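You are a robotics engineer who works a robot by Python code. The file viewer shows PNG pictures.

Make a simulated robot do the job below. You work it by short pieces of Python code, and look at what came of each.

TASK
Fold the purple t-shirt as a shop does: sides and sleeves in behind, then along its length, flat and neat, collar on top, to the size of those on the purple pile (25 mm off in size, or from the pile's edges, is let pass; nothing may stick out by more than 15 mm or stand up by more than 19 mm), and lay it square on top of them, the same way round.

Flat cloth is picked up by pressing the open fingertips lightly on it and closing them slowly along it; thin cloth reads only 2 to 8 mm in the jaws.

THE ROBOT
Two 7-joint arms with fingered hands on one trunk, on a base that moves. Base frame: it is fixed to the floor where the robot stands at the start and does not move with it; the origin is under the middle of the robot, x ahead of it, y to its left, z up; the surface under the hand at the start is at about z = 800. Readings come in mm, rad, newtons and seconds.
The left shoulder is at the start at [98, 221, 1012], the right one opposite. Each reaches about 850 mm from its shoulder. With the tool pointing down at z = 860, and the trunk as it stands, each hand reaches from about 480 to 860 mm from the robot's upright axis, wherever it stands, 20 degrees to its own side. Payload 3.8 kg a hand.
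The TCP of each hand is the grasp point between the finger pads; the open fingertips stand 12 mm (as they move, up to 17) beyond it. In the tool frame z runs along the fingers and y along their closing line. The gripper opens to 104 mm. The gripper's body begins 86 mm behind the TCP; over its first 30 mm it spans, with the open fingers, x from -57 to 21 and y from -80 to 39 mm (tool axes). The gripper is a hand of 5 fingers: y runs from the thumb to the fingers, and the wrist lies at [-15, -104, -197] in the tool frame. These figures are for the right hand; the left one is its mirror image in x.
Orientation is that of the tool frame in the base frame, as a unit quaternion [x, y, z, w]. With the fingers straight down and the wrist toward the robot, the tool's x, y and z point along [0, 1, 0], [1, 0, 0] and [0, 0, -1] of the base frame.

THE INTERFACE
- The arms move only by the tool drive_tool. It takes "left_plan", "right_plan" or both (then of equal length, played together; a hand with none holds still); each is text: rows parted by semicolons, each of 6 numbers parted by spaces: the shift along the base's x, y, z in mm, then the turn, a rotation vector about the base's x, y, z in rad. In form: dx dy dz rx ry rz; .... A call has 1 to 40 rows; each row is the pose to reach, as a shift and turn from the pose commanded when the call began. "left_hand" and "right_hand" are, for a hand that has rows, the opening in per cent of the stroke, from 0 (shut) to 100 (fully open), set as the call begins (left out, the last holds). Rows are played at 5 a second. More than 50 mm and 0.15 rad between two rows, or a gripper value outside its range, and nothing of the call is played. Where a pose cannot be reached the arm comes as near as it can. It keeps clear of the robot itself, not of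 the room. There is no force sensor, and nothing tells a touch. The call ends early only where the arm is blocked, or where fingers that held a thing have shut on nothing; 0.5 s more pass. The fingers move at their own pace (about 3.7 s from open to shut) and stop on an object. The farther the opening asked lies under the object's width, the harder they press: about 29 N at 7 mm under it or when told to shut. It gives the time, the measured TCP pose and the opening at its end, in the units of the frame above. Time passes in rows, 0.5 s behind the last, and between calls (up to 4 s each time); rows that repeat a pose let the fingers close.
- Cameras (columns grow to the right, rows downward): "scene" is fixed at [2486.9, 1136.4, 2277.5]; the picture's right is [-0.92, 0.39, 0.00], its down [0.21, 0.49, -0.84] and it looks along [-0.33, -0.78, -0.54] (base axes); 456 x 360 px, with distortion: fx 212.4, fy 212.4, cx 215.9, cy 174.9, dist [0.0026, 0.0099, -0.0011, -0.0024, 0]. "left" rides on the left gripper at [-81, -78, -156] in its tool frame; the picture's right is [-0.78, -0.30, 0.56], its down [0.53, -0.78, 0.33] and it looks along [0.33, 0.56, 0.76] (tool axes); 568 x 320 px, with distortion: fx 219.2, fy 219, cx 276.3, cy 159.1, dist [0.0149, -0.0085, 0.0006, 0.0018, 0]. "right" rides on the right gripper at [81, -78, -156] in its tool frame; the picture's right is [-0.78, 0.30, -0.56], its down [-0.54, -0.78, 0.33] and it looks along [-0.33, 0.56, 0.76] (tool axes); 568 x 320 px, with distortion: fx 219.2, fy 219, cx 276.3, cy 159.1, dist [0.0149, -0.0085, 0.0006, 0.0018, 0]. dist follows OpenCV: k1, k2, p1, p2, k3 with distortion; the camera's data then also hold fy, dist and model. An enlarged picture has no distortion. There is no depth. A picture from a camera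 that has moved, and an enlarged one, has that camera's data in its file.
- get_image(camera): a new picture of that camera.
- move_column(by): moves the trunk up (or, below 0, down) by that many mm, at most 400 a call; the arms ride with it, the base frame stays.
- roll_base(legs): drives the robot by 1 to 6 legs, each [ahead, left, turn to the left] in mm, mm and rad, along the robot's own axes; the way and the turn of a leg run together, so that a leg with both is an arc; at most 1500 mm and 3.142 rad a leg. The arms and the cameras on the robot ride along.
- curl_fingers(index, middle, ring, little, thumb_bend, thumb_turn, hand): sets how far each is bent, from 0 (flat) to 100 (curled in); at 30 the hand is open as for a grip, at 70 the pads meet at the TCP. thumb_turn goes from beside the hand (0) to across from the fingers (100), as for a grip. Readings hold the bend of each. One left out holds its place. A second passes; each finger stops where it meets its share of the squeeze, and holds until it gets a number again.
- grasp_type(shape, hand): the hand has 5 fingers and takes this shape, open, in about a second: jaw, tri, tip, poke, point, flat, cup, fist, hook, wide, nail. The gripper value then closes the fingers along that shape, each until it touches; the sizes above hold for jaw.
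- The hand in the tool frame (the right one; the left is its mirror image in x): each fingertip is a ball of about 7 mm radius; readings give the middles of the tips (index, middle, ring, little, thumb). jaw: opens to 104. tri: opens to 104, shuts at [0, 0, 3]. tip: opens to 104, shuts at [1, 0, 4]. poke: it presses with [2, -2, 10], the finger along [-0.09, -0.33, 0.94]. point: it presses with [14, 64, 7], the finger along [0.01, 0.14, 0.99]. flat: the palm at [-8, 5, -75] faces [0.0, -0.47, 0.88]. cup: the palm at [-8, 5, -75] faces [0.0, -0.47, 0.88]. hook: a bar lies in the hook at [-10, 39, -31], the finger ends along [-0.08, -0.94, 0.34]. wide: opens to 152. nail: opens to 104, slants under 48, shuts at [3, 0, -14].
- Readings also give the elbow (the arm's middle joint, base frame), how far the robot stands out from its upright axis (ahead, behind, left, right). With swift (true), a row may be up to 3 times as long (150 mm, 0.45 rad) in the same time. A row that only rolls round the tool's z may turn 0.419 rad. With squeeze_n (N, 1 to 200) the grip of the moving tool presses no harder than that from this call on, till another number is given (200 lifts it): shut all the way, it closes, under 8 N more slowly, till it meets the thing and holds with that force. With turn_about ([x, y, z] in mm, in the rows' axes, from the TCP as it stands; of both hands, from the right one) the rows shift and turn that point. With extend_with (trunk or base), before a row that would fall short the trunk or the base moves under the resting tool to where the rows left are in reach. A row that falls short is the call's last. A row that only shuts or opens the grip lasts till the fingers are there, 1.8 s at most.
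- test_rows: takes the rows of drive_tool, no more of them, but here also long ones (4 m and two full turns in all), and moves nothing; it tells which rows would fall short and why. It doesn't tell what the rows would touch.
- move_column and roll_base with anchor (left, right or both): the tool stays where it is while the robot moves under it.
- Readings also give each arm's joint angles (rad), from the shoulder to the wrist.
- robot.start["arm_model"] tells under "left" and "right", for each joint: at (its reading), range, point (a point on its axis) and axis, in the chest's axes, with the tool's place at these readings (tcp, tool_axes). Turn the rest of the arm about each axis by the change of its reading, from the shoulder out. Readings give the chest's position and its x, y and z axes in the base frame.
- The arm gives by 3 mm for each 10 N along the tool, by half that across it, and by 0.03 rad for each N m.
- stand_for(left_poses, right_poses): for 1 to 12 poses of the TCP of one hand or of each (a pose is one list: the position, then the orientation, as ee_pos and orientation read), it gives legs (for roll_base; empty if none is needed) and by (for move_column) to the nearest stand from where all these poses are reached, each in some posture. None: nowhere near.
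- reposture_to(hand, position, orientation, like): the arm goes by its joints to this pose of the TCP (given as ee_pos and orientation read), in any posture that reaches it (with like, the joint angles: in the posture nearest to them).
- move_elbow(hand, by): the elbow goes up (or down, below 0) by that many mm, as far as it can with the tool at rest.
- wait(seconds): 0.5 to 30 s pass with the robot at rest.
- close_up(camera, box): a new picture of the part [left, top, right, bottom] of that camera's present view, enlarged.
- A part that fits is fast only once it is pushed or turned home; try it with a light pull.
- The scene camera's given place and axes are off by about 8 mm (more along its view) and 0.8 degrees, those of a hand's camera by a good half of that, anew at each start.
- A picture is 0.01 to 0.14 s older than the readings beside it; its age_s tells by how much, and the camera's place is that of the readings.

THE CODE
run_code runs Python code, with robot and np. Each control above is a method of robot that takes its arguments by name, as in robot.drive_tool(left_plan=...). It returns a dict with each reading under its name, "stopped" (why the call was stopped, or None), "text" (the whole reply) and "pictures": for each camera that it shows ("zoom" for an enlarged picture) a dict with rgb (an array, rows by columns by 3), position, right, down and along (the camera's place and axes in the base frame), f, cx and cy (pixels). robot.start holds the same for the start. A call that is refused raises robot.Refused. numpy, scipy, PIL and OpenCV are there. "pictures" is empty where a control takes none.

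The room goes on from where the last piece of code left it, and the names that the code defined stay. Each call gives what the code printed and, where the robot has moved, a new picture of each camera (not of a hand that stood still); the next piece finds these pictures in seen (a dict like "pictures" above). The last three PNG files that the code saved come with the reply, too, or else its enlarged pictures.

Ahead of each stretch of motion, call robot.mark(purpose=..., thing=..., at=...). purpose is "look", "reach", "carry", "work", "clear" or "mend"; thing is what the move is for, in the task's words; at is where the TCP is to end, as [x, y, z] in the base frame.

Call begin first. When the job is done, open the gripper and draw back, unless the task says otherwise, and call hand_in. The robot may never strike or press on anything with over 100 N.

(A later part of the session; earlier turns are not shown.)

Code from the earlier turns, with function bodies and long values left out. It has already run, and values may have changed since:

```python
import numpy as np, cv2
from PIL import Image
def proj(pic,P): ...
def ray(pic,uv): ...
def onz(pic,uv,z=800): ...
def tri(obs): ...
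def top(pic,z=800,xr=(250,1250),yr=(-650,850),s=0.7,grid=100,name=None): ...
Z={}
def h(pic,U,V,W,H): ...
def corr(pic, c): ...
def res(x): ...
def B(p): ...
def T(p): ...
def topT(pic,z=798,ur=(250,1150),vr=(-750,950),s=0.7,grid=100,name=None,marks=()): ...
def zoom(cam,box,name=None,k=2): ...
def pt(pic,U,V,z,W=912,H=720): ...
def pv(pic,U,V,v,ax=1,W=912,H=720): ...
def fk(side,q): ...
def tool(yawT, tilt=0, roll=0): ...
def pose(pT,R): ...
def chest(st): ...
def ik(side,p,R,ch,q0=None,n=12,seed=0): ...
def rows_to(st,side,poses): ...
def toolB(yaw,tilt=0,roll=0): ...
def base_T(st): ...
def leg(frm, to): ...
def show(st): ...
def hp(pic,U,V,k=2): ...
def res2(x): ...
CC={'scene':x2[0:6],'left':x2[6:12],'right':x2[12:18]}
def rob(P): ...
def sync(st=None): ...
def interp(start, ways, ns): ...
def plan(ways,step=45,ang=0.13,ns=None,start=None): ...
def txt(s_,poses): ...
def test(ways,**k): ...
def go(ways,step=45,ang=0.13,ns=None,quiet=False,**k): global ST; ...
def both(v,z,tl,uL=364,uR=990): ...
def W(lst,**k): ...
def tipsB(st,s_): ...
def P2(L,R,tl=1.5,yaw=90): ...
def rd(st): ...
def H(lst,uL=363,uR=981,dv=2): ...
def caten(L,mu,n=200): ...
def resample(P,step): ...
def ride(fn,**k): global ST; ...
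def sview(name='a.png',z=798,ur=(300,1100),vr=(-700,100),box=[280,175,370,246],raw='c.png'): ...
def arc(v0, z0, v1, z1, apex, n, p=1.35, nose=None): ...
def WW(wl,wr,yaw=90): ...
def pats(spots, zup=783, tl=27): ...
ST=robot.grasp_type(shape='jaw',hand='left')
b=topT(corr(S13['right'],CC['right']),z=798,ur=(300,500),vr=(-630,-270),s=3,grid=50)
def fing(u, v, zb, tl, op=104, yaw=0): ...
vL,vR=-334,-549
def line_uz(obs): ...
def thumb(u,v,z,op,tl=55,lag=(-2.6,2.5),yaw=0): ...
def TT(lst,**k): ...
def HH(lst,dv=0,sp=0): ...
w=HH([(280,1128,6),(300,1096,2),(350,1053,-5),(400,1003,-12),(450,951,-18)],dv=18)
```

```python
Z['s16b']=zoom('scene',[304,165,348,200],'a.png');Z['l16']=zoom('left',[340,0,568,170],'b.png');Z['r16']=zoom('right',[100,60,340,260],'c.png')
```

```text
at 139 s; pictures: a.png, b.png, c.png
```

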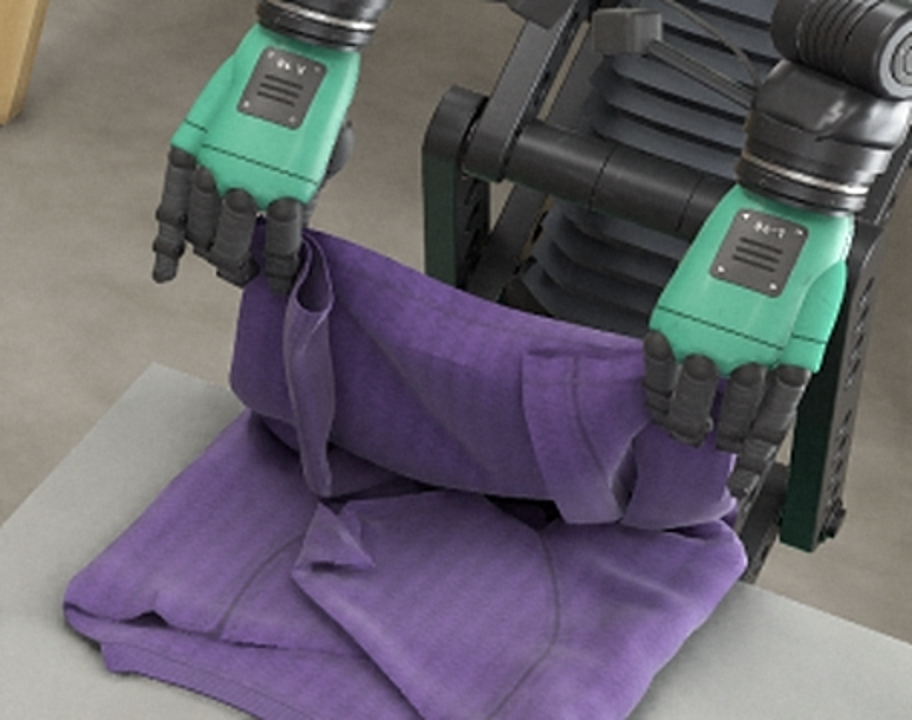

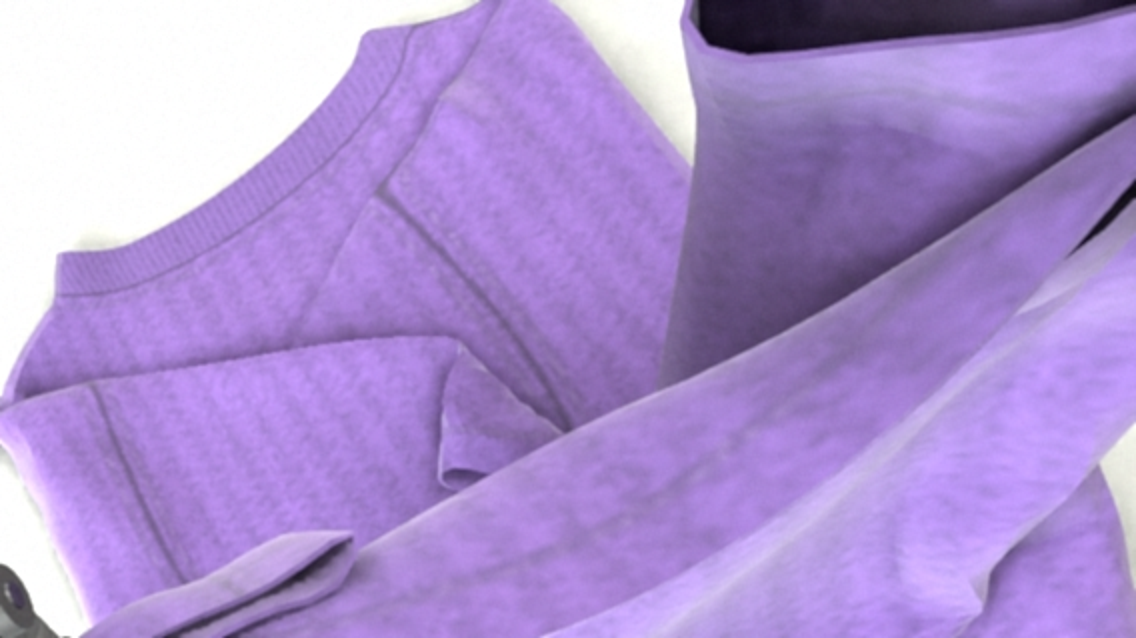

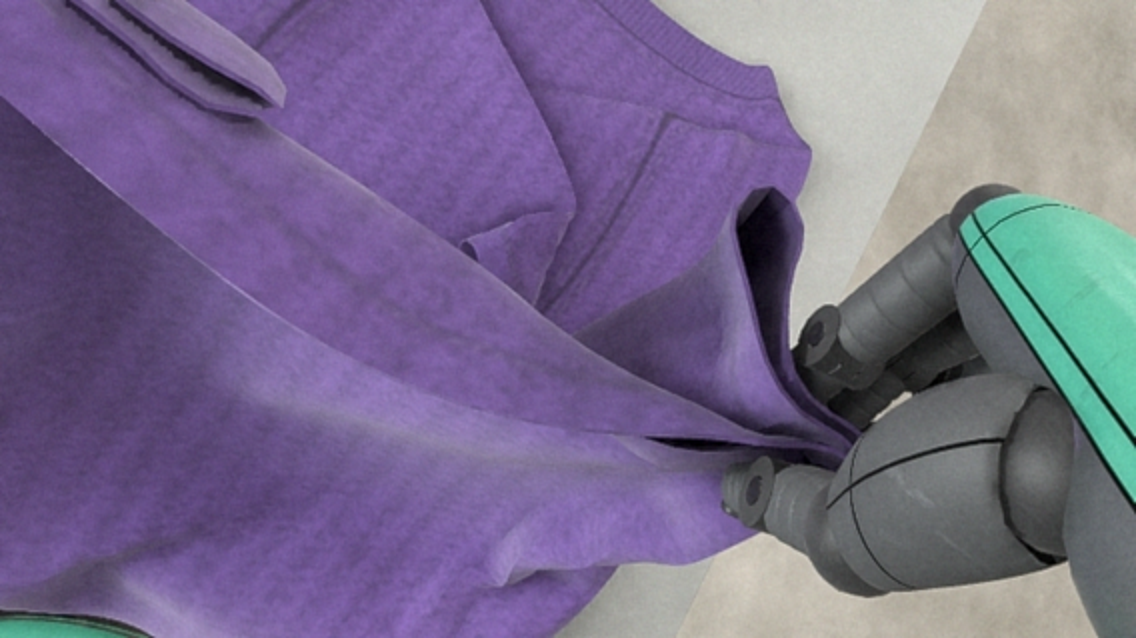

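```python
ride(robot.roll_base,legs=[[165,0,0]],anchor='both');rd(ST)
def HH2(lst): return WW([(u+3,vL+dv,z+2,tl,0) for u,z,tl,dv,y in lst],[(u-4,vR+dv,z-3,tl,y) for u,z,tl,dv,y in lst])
w=HH2([(495,906,-22,14,8),(530,870,-27,10,12)])
test(HH2([(495,906,-22,14,8),(530,870,-27,10,12),(562,845,-32,14,6),(581,837,-35,18,0),(615,850,-35,18,0),(620,900,-15,18,0)]))
go(w,step=18,quiet=True);rd(ST)
Z['s17']=zoom('scene',[304,168,348,203],'a.png');Z['l17']=zoom('left',[300,0,568,240],'b.png');Z['r17']=zoom('right',[60,40,340,280],'c.png')
```

```text
stopped: None t 143.4 base [  21.3 -438.9   -0.9] trunk [-338.0, 118.0] chest [   1. -441. 1267.] out [500.0, 390.0, 470.0, 450.0]
left T [ 449.4 -316.1  954.7] w 0.8 q [0.787, 0.728, -0.911, 1.986, 0.77, -1.644, 0.949] elb [ 217.  -45. 1107.]
right T [ 443.8 -531.6  950.2] w 0.0 q [0.881, 0.642, -1.047, 1.951, 0.761, -1.641, 1.049] elb [ 233. -819. 1112.]
[]
left [ 449.4 -316.1  954.7] lag [-2.7 -0.1  2.1] w 0.8 rot [ 0.003  0.008 -0.002] tipz [945.9 945.9 946.9 946.1 952.6] [71.0, 72.0, 72.0, 45.0, 58.0, 100.0]
right [ 443.8 -531.6  950.2] lag [-1.8 -0.4  2.5] w 0.0 rot [-0.001  0.006 -0.005] tipz [937.3 936.9 943.1 941.4 943.5] [68.0, 70.0, 72.0, 46.0, 70.0, 100.0]
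left hand would fall short: row 5 (row 5: the arm is stretched; short by 17.0 mm and 0.0 rad; another posture of the arm reaches the last pose; with extend_with the robot looks for a place from which the rows are in reach)
right hand would fall short: row 5 (row 5: the arm is stretched; short by 24.0 mm and 0.0 rad; another posture of the arm reaches the last pose; with extend_with the robot looks for a place from which the rows are in reach)
left [ 530.3 -323.9  874.2] lag [-2.7  0.1  2.2] w 0.8 rot [-0.001  0.009 -0.008] tipz [865.9 865.8 866.5 858.7 874.6] [72.0, 72.0, 72.0, 45.0, 58.0, 100.0]
right [ 523.9 -538.6  869.1] lag [-2.1  0.4  2.1] w 0.0 rot [-0.     0.01  -0.002] tipz [855.8 855.7 861.9 853.5 863.9] [68.0, 70.0, 72.0, 46.0, 70.0, 100.0]
at 146 s; pictures: scene, right, left, a.png, b.png, c.png
```

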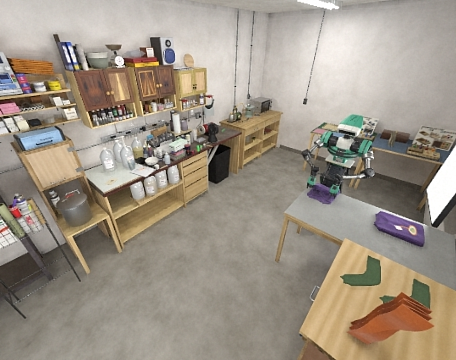

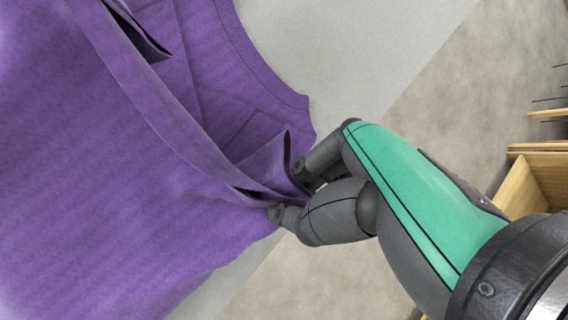

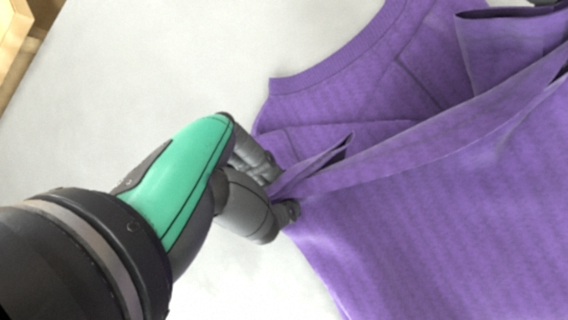

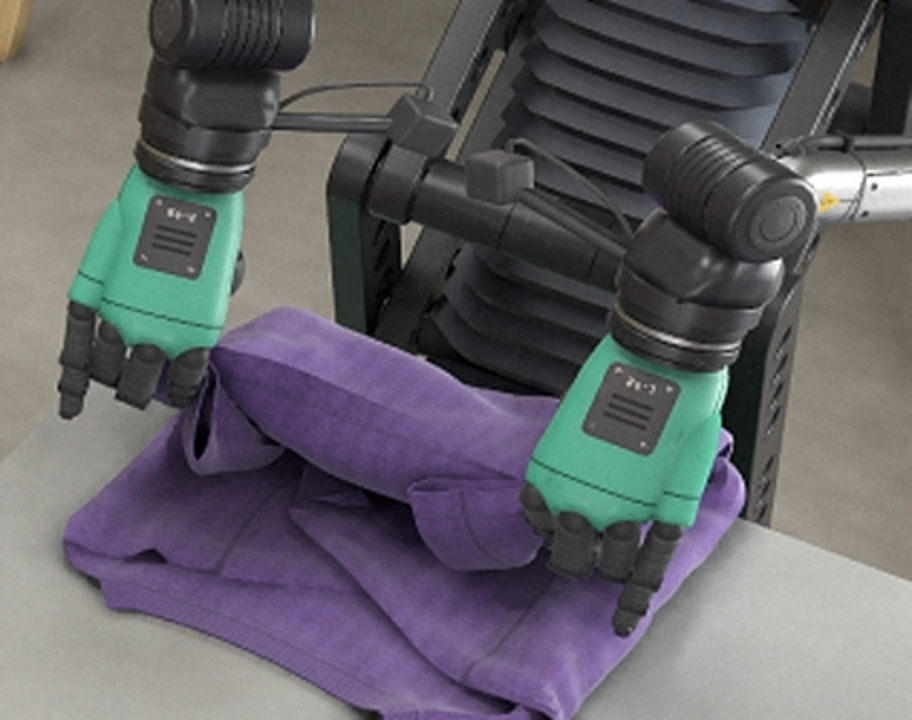

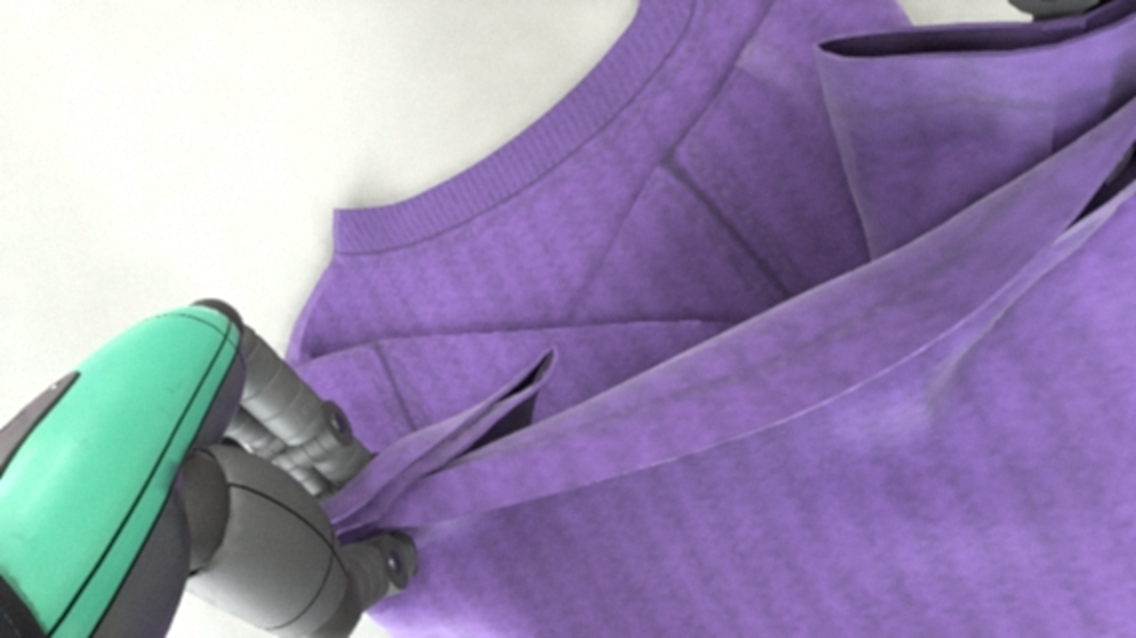

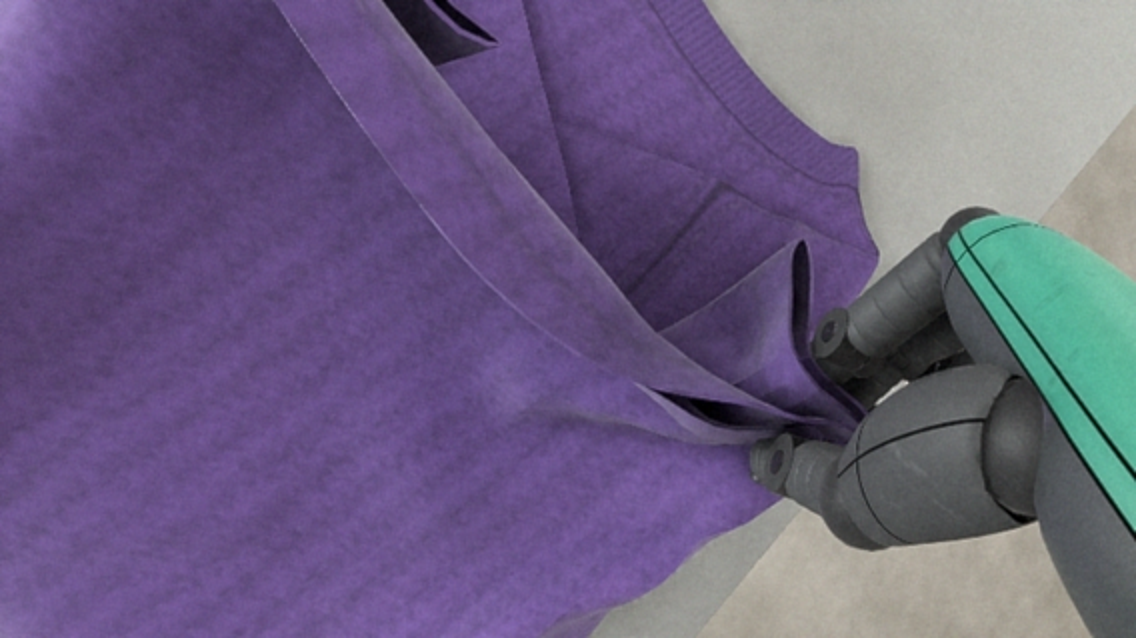

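```python
w=HH2([(558,847,-32,12,8),(574,836,-35,16,3),(584,831,-35,19,0)])
test(HH2([(558,847,-32,12,8),(574,836,-35,16,3),(584,831,-35,19,0),(605,831,-28,19,0),(630,835,-18,19,0),(640,850,-12,19,0)]))
go(w,step=14,quiet=True);rd(ST)
Z['s18']=sview(box=[296,168,360,218]);
```

```text
every row is in reach
left [ 583.4 -314.8  835.4] lag [-3.6  0.2  2.4] w 0.7 rot [ 0.007  0.01  -0.003] tipz [827.5 827.6 828.  814.5 837.8] [72.0, 72.0, 72.0, 45.0, 58.0, 100.0]
right [ 578.1 -529.1  831.1] lag [-1.9  0.9  3.1] w 0.0 rot [-0.001  0.007 -0.003] tipz [817.6 817.8 823.9 810.1 827.1] [68.0, 70.0, 72.0, 46.0, 70.0, 100.0]
at 147 s; pictures: scene, right, left, c.png, a.png
```

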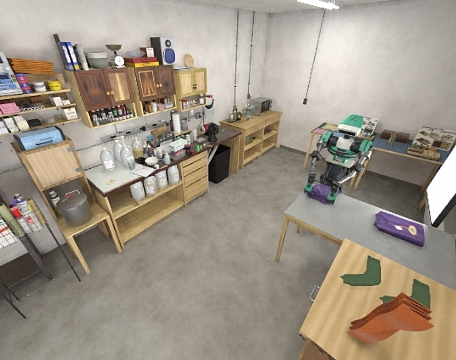

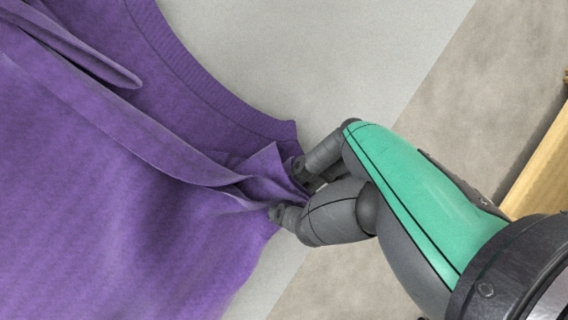

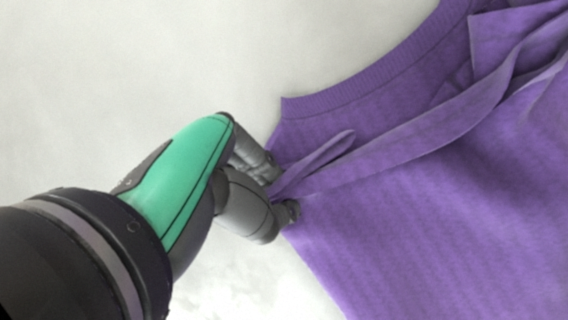

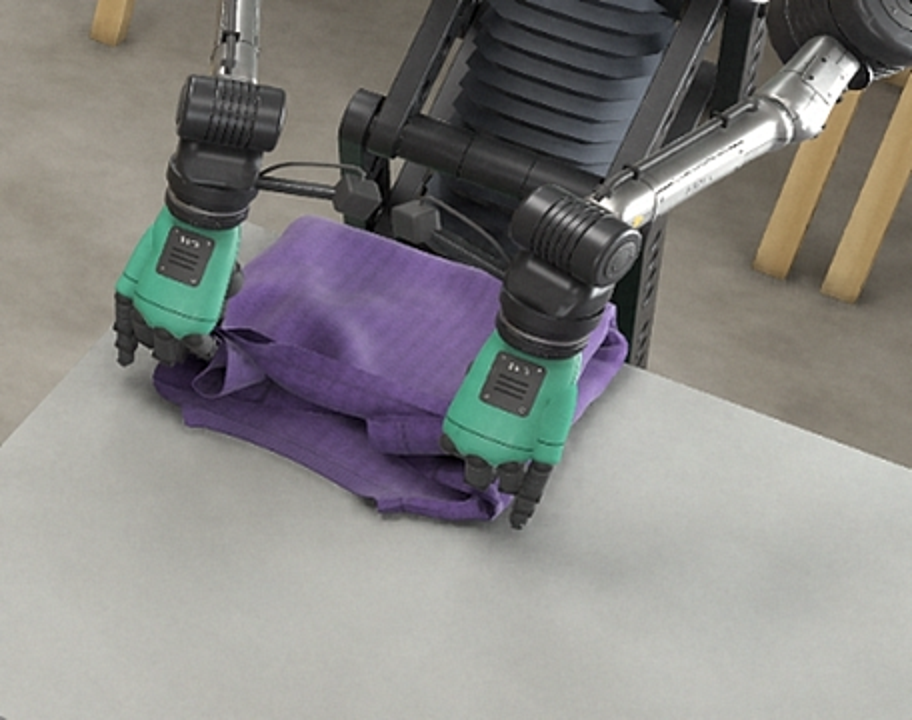

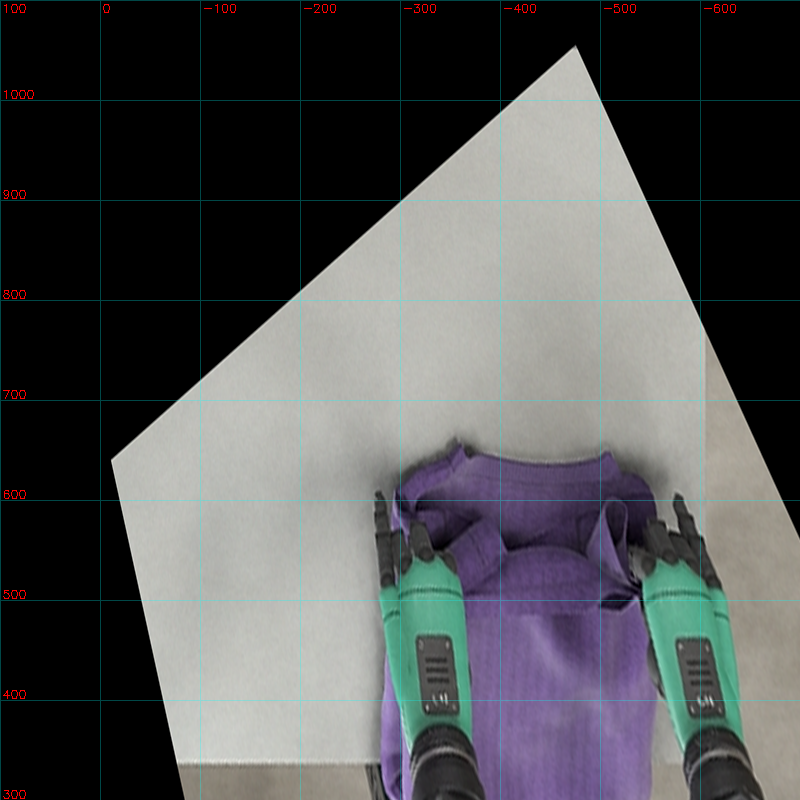

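```python
Z['s18b']=zoom('scene',[303,178,337,205],'a.png');Z['l18']=zoom('left',[260,0,568,240],'b.png');Z['r18']=zoom('right',[60,60,340,280],'c.png')
```

```text
at 148 s; pictures: a.png, b.png, c.png
```

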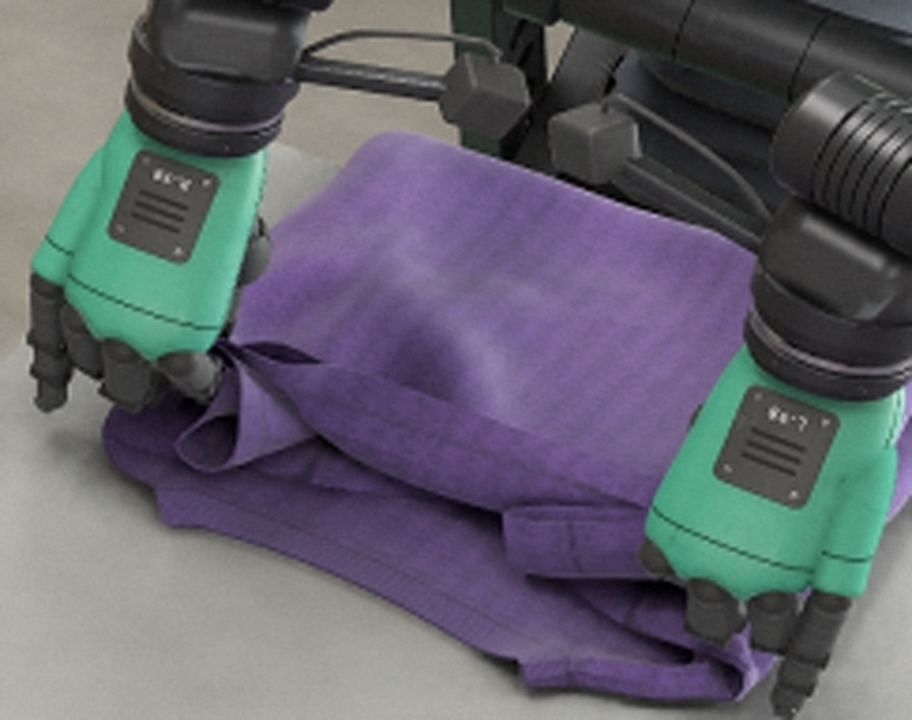

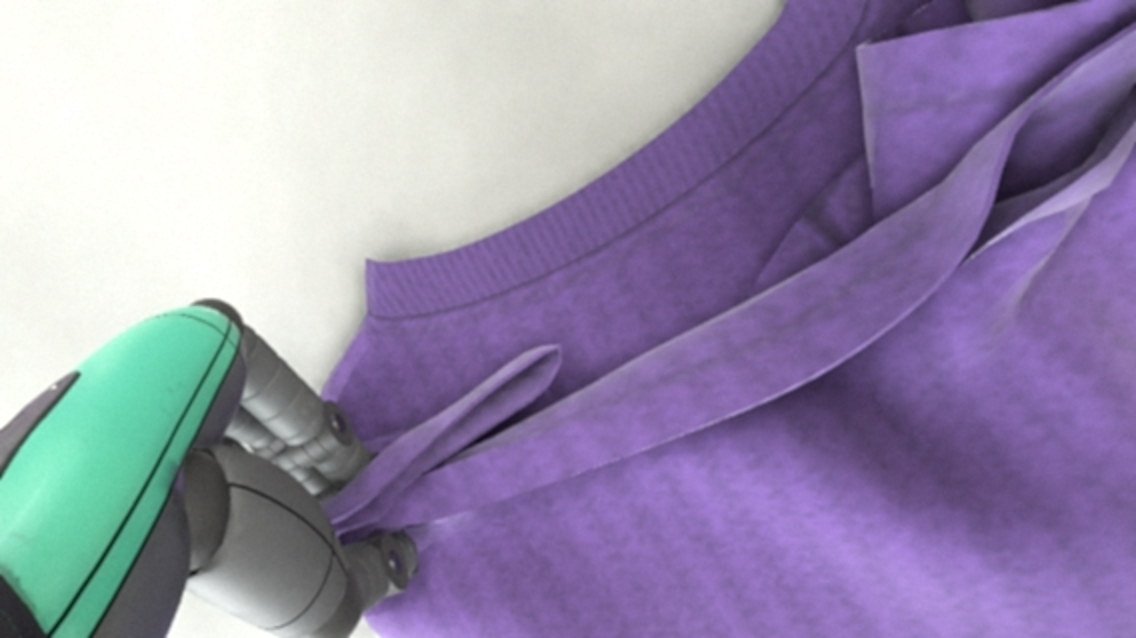

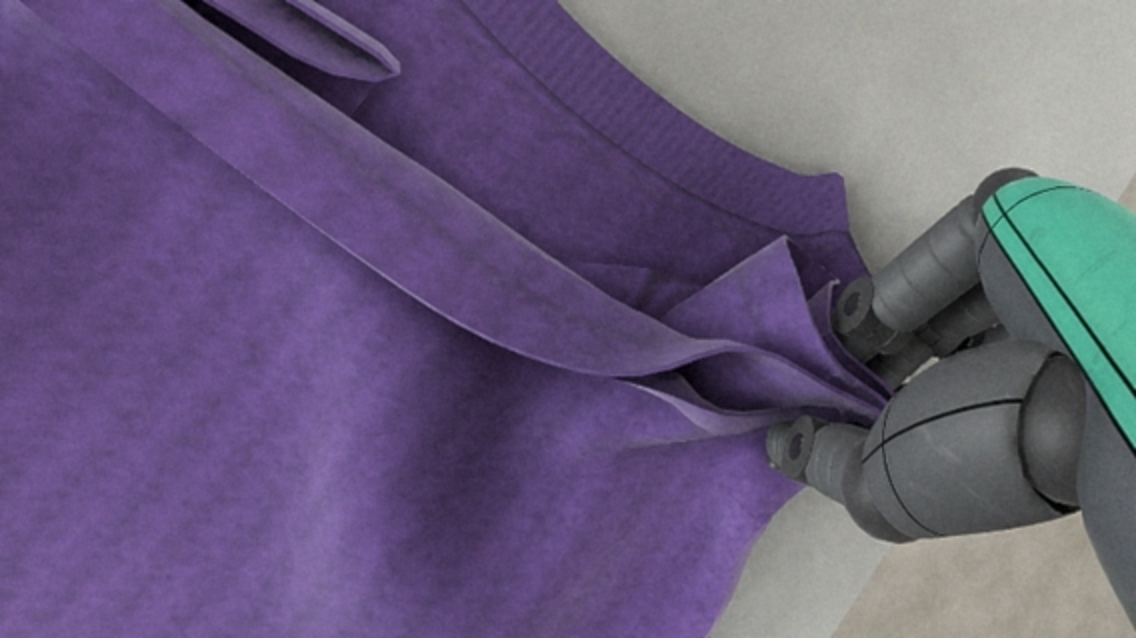

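```python
robot.mark(purpose='clear',thing='purple t-shirt',at=list(map(float,B([640,vL+19,880]))))
w=HH2([(584,831,-35,19,0)]*3+[(592,830,-31,19,0),(604,828,-26,19,0),(618,827,-21,19,0),(632,827,-16,19,0),(646,830,-11,19,0),(655,850,-6,19,0),(650,885,-2,19,0),(630,915,0,19,0)])
test(w)
go(w,ns=[1]*11,quiet=True,left_hand=28,right_hand=28);rd(ST)
Z['s19']=zoom('scene',[300,176,344,211],'a.png');Z['l19']=zoom('left',[260,60,568,320],'b.png');Z['r19']=zoom('right',[0,60,310,320],'c.png')
```

```text
every row is in reach
left [ 630.4 -315.   918.4] lag [-2.6 -0.   1.4] w 29.6 rot [ 0.003  0.009 -0.004] tipz [907.  906.9 910.9 922.7 908.8] [58.0, 59.0, 58.0, 59.0, 59.0, 100.0]
right [ 624.6 -530.   913.8] lag [-1.4  0.   1.8] w 29.3 rot [-0.     0.004 -0.005] tipz [903.  903.3 906.7 918.4 904.2] [59.0, 59.0, 59.0, 59.0, 59.0, 100.0]
at 151 s; pictures: scene, right, left, a.png, b.png, c.png
```

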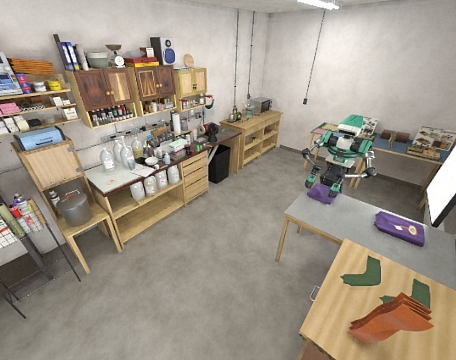

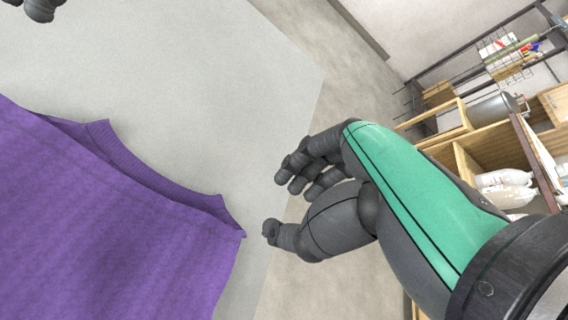

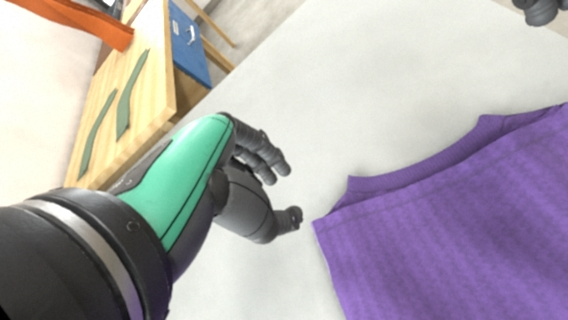

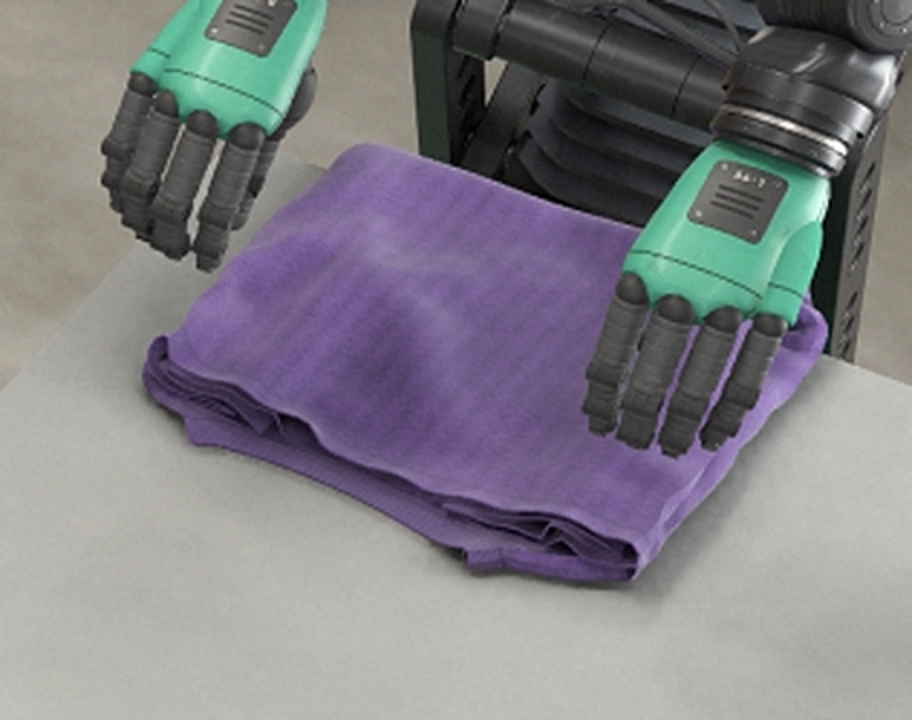

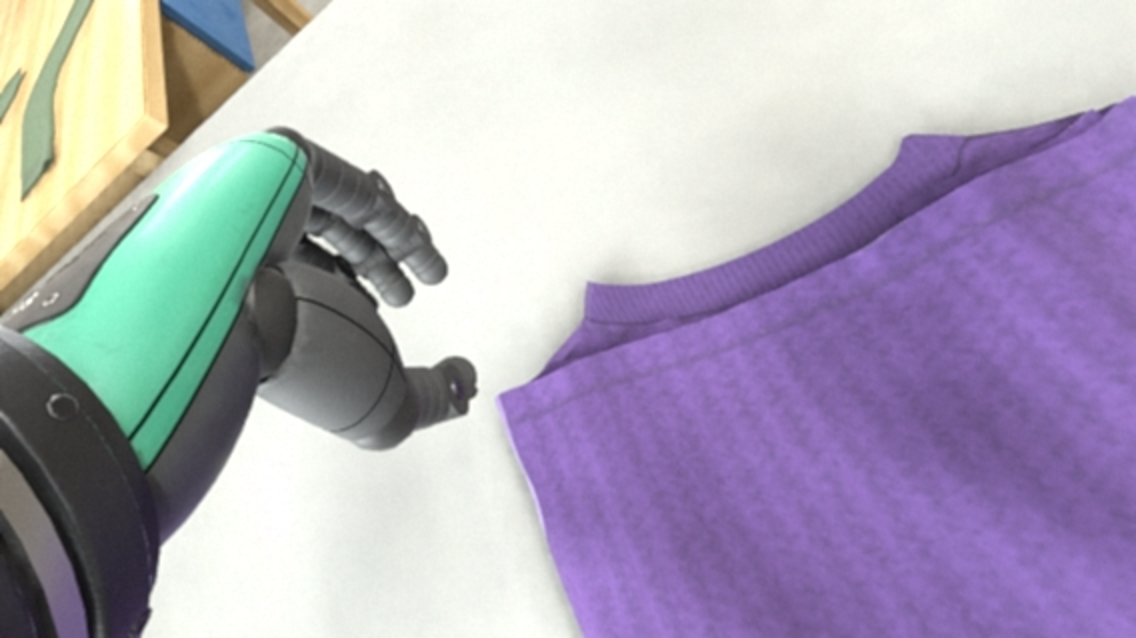

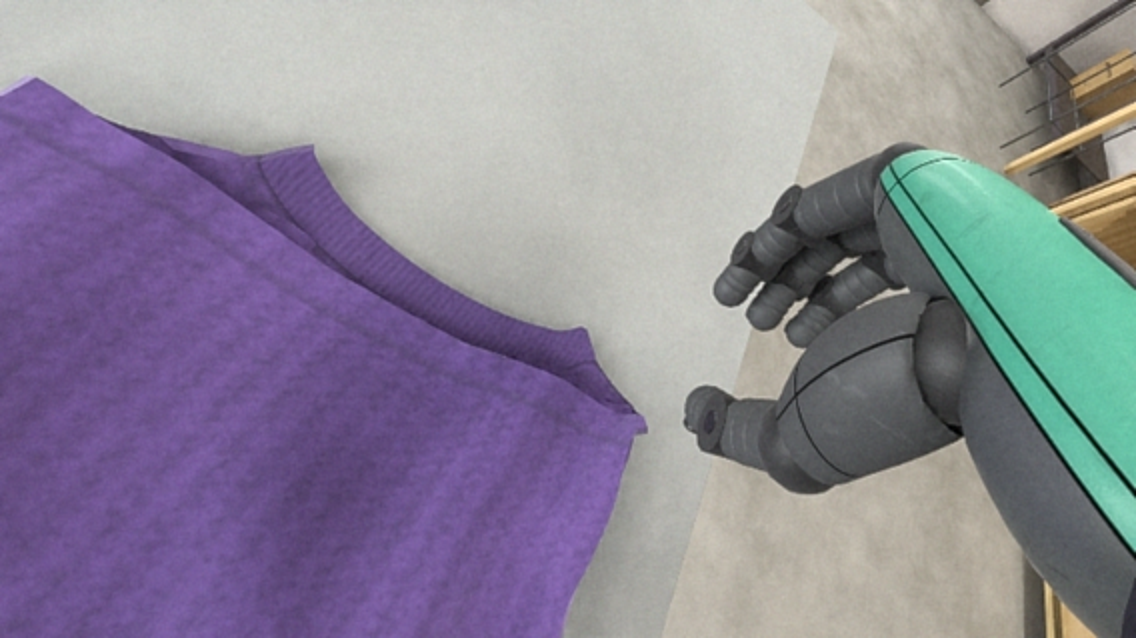

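```python
S19=seen
robot.mark(purpose='reach',thing='purple t-shirt',at=list(map(float,B([325,-315,810]))))
ride(robot.roll_base,legs=[[-185,0,0]])
S20=ST['pictures']
Z['l20']=zoom('left',[260,0,568,320],None);Z['r20']=zoom('right',[0,0,310,320],None)
Z['s20']=sview(box=[296,168,360,218],ur=(200,750),vr=(-700,-150))
a=topT(corr(S20['left'],CC['left']),z=820,ur=(250,700),vr=(-620,-230),s=1.5,grid=50)
b=topT(corr(S20['right'],CC['right']),z=815,ur=(250,700),vr=(-620,-230),s=1.5,grid=50)
Image.fromarray(np.hstack([a,b])).save('b.png')
```

```text
stopped: None t 153.0 base [-165.  -439.5   -0.8] trunk [-338.0, 118.0] chest [-183. -440. 1268.] out [670.0, 360.0, 420.0, 400.0]
left T [ 445.6 -312.7  916.6] w 29.6 q [0.935, 0.506, -1.009, 1.401, 0.529, -1.164, 0.791] elb [  76. -101. 1112.]
right T [ 439.6 -528.5  912.4] w 29.3 q [1.021, 0.433, -1.155, 1.361, 0.534, -1.159, 0.908] elb [  87. -761. 1123.]
[]
Traceback (most recent call last):
  File "code69", line 8, in <module>
    a=topT(corr(S20['left'],CC['left']),z=820,ur=(250,700),vr=(-620,-230),s=1.5,grid=50)
                ~~~^^^^^^^^
KeyError: 'left'
at 153 s; pictures: scene, right, left, c.png, a.png
```

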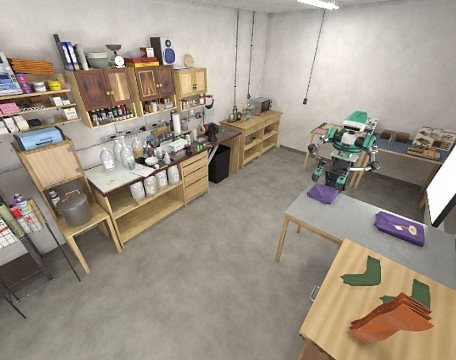

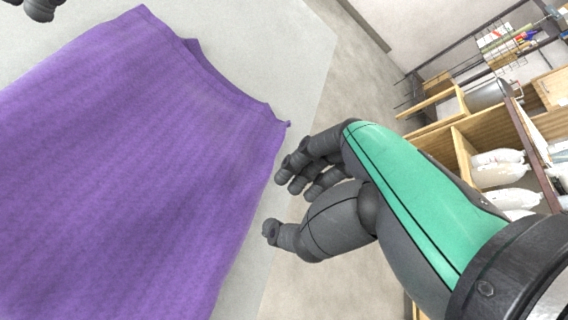

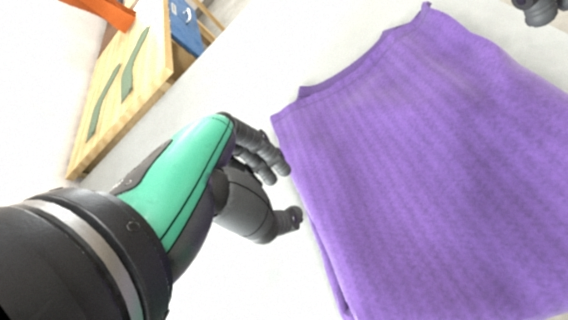

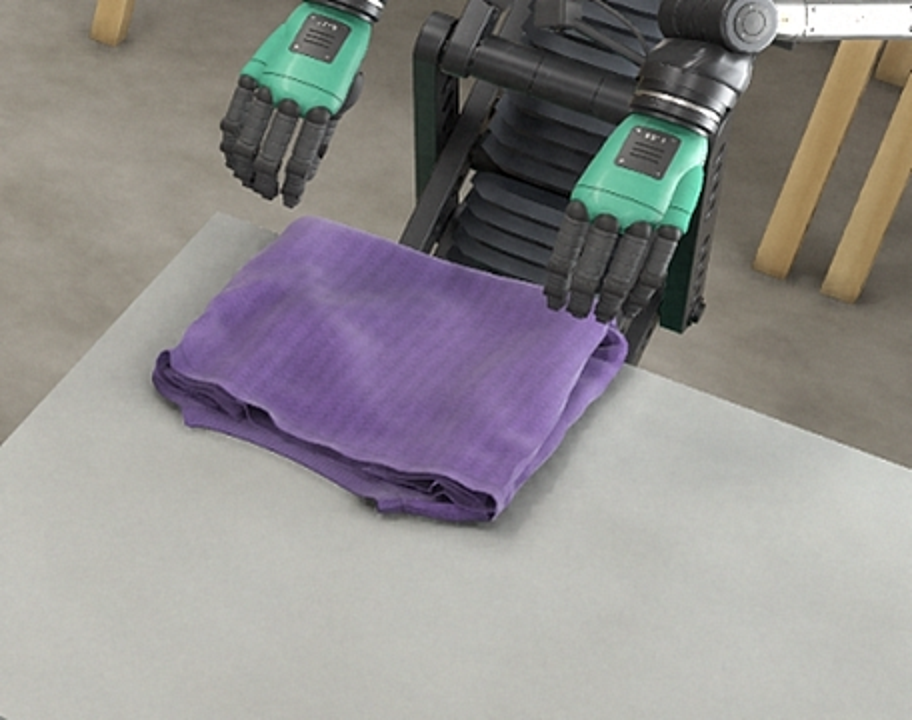

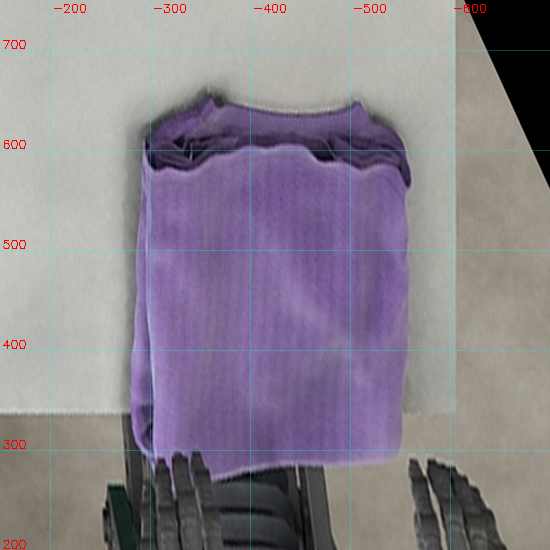

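```python
S20=seen
w=WW([(330,-314,915,25,0),(268,-312,865,50,0)],[(324,-528,910,25,0),(260,-526,860,50,0)])
test(w)
go(w,step=35,quiet=True,left_hand=80,right_hand=80);rd(ST)
S21=ST['pictures']
Z['l21']=zoom('left',[260,60,568,290],'a.png');Z['r21']=zoom('right',[0,60,310,290],'b.png');Z['s21']=zoom('scene',[300,176,344,211],'c.png')
```

```text
every row is in reach
left [ 263.1 -312.4  868.9] lag [-4.9 -0.4  3.9] w 83.4 rot [ 0.008  0.008 -0.003] tipz [896.4 897.1 899.  907.1 822.4] [38.0, 38.0, 38.0, 40.0, 38.0, 99.0]
right [ 256.5 -525.7  863.7] lag [-3.5  0.3  3.7] w 84.4 rot [ 0.001  0.002 -0.002] tipz [890.6 890.3 894.7 905.2 815.9] [39.0, 38.0, 38.0, 38.0, 37.0, 98.0]
at 155 s; pictures: scene, right, left, a.png, b.png, c.png
```

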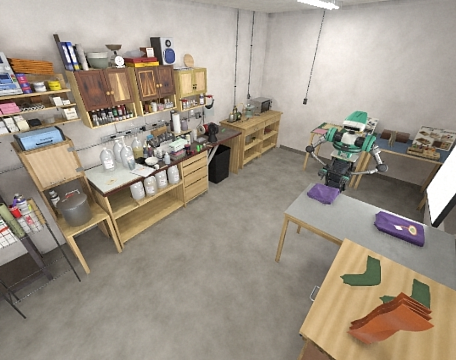

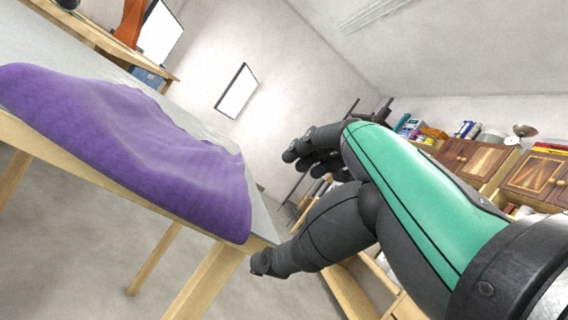

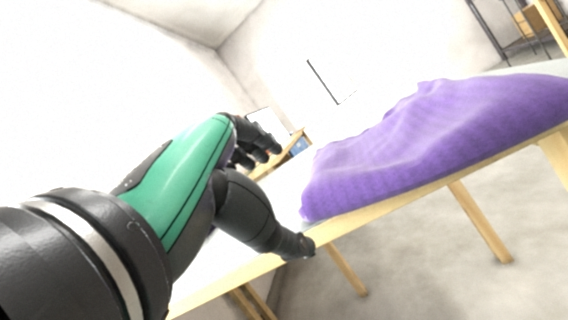

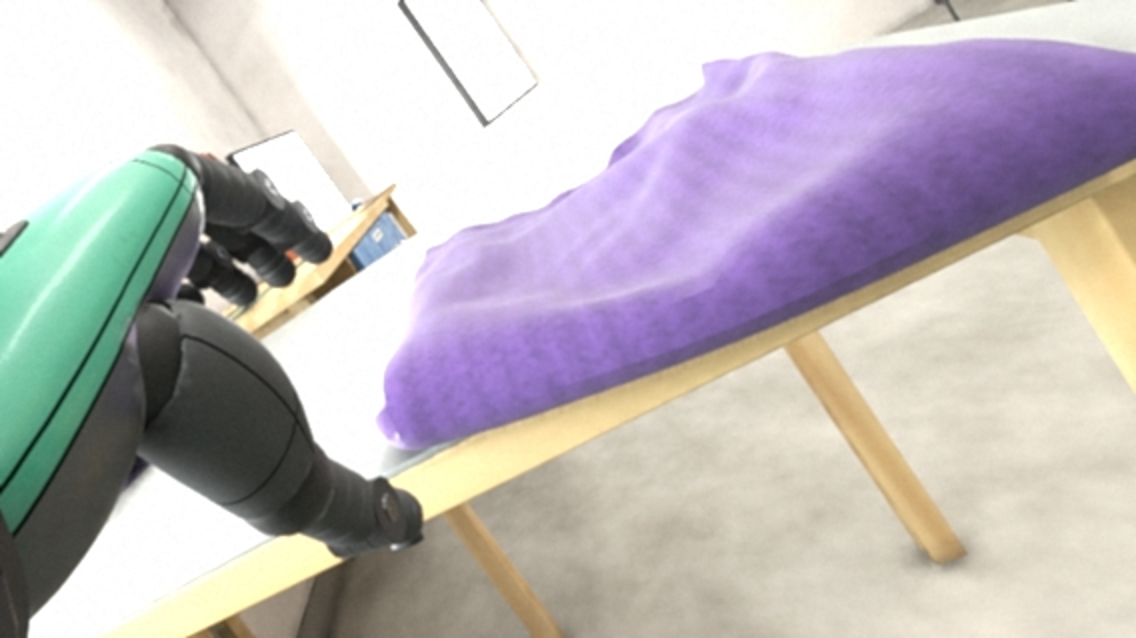

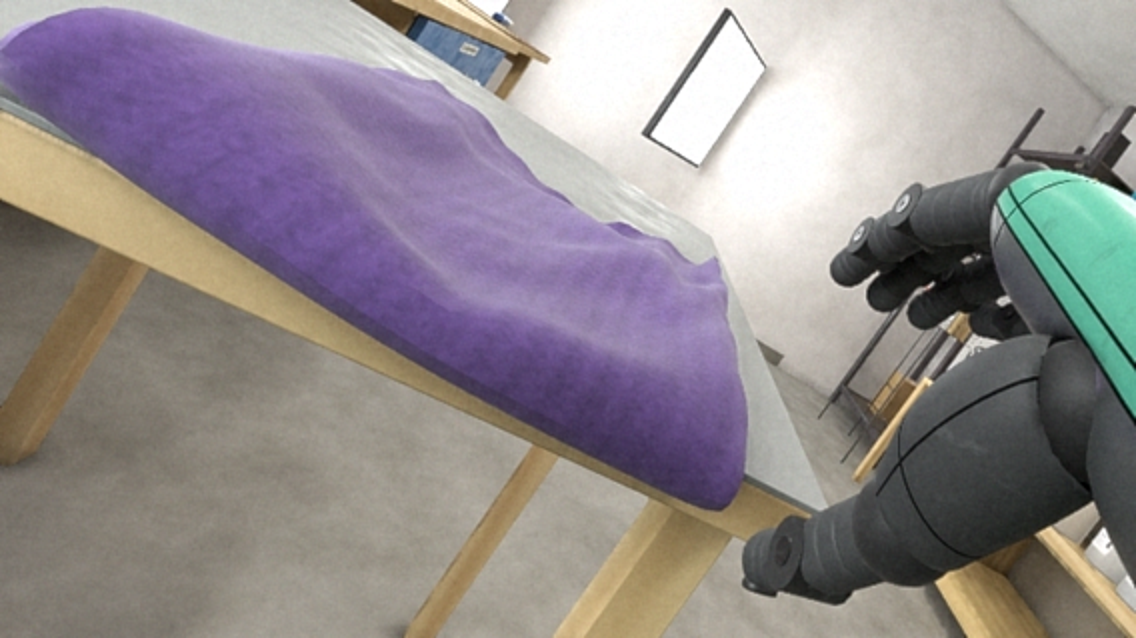

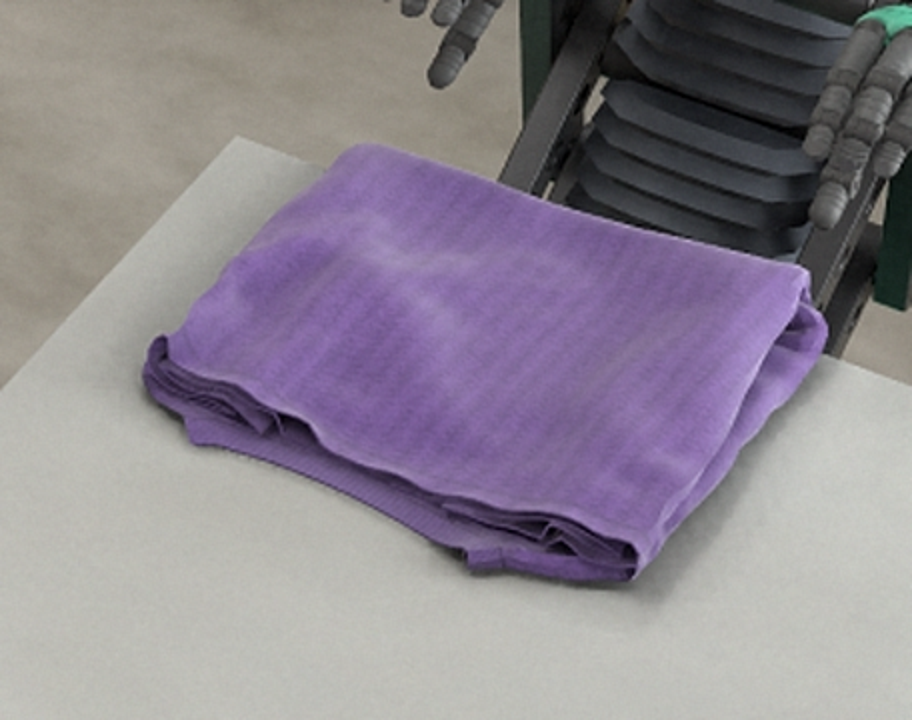

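```python
import matplotlib; matplotlib.use('Agg'); import matplotlib.pyplot as plt
l21=corr(Z['l21'],CC['left']);r21=corr(Z['r21'],CC['right']);s21=corr(Z['s21'],CC['scene'])
l20=corr(S20['left'],CC['left']);r20=corr(S20['right'],CC['right'])
fig,ax=plt.subplots(2,1,figsize=(10,9))
def drawray(a,pic,uv,lab,off=(0,0)):
    d=T(ray(pic,uv));p=T(pic['position']);t=np.linspace(0,3500,3500);P=p+t[:,None]*d
    i=np.argmin(abs(P[:,0]-320)+abs(P[:,2]-810))
    a.plot(P[:,0]+off[0],P[:,2]+off[1],label=f'{lab} v={P[i,1]:.0f}')
drawray(ax[0],l21,hp(0,480,433),'L bottom');drawray(ax[0],l21,hp(0,700,355),'L bottom mid');drawray(ax[0],s21,hp(0,770,260),'scene top',(2,3));drawray(ax[0],r21,hp(0,140,14),'R sees top left',(8.6,5));drawray(ax[0],r21,hp(0,60,125),'R sees bottom left',(8.6,5))
drawray(ax[0],l21,hp(0,395,472),'edge')
drawray(ax[1],r21,hp(0,660,492),'R bottom');drawray(ax[1],r21,hp(0,400,350),'R bottom mid');drawray(ax[1],s21,hp(0,400,150),'scene top',(-5,-2));drawray(ax[1],l21,hp(0,1040,40),'L sees top right',(-8.6,-5));drawray(ax[1],l21,hp(0,1120,165),'L sees bottom right',(-8.6,-5));drawray(ax[1],r21,hp(0,780,492),'edge')
drawray(ax[1],l20,(566,306),'top view rear',(-8.6,-5))
for a,(e,zt) in zip(ax,((337,798),(328.6,793))):
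    a.plot([400,e,e,400],[zt,zt,zt-27,zt-27],'k');a.set_xlim(260,420);a.set_ylim(760,860);a.set_aspect('equal');a.legend(fontsize=7);a.grid()
fig.savefig('a.png')
print(pv(l21,378,420,325,0,1136,638),pv(l21,386,380,325,0,1136,638),pv(r21,746,450,315,0,1136,638))
```

```text
Traceback (most recent call last):
  File "code71", line 2, in <module>
    import matplotlib; matplotlib.use('Agg'); import matplotlib.pyplot as plt
    ^^^^^^^^^^^^^^^^^
ModuleNotFoundError: No module named 'matplotlib'
at 155 s; pictures: none, as the robot has not moved
```

```python
l21=corr(Z['l21'],CC['left']);r21=corr(Z['r21'],CC['right']);s21=corr(Z['s21'],CC['scene'])
l20=corr(S20['left'],CC['left']);r20=corr(S20['right'],CC['right'])
ims=[np.full((400,720,3),255,np.uint8) for _ in range(2)]
def px(u,z): return (int((u-250)*4),int((860-z)*4))
cols=[(255,0,0),(0,150,0),(0,0,255),(200,120,0),(160,0,160),(0,160,160),(90,90,90)];cnt=[0,0]
def drawray(k,pic,uv,lab,off=(0,0)):
    d=T(ray(pic,uv));p=T(pic['position']);t=np.linspace(0,3500,3500);P=p+t[:,None]*d
    i=np.argmin(abs(P[:,0]-320)+abs(P[:,2]-810));a,b=P[max(i-150,0)],P[i+150];c=cols[cnt[k]]
    cv2.line(ims[k],px(a[0]+off[0],a[2]+off[1]),px(b[0]+off[0],b[2]+off[1]),c,1);cv2.putText(ims[k],f'{lab} v={P[i,1]:.0f}',(500,250+18*cnt[k]),0,0.45,c,1);cnt[k]+=1
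for k,(e,zt) in enumerate(((337,798),(328.6,793))):
    for u in range(260,430,20): cv2.line(ims[k],px(u,760),px(u,860),(225,225,225),1);cv2.putText(ims[k],str(u),px(u,762),0,0.4,(0,0,0),1)
    for z in range(780,860,20): cv2.line(ims[k],px(250,z),px(430,z),(225,225,225),1);cv2.putText(ims[k],str(z),px(251,z),0,0.4,(0,0,0),1)
    cv2.rectangle(ims[k],px(e,zt),px(370,zt-27),(0,0,0),1)
drawray(0,l21,hp(0,480,433),'L bottom');drawray(0,l21,hp(0,700,355),'L bottom mid');drawray(0,s21,hp(0,770,260),'scene top',(2,3));drawray(0,r21,hp(0,140,14),'R sees top left',(8.6,5));drawray(0,r21,hp(0,60,125),'R sees bottom left',(8.6,5))
drawray(0,l21,hp(0,395,472),'edge')
drawray(1,r21,hp(0,660,492),'R bottom');drawray(1,r21,hp(0,400,350),'R bottom mid');drawray(1,s21,hp(0,400,150),'scene top',(-5,-2));drawray(1,l21,hp(0,1040,40),'L sees top right',(-8.6,-5));drawray(1,l21,hp(0,1120,165),'L sees bottom right',(-8.6,-5));drawray(1,r21,hp(0,780,492),'edge')
drawray(1,l20,(566,306),'top view rear',(-8.6,-5))
Image.fromarray(np.vstack(ims)).save('a.png')
print(pv(l21,378,420,325,0,1136,638),pv(l21,386,380,325,0,1136,638),pv(r21,746,450,315,0,1136,638))
```

```text
[ 325. -289.  827.] [ 325. -303.  840.] [ 315. -537.  810.]
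at 155 s; pictures: a.png
```

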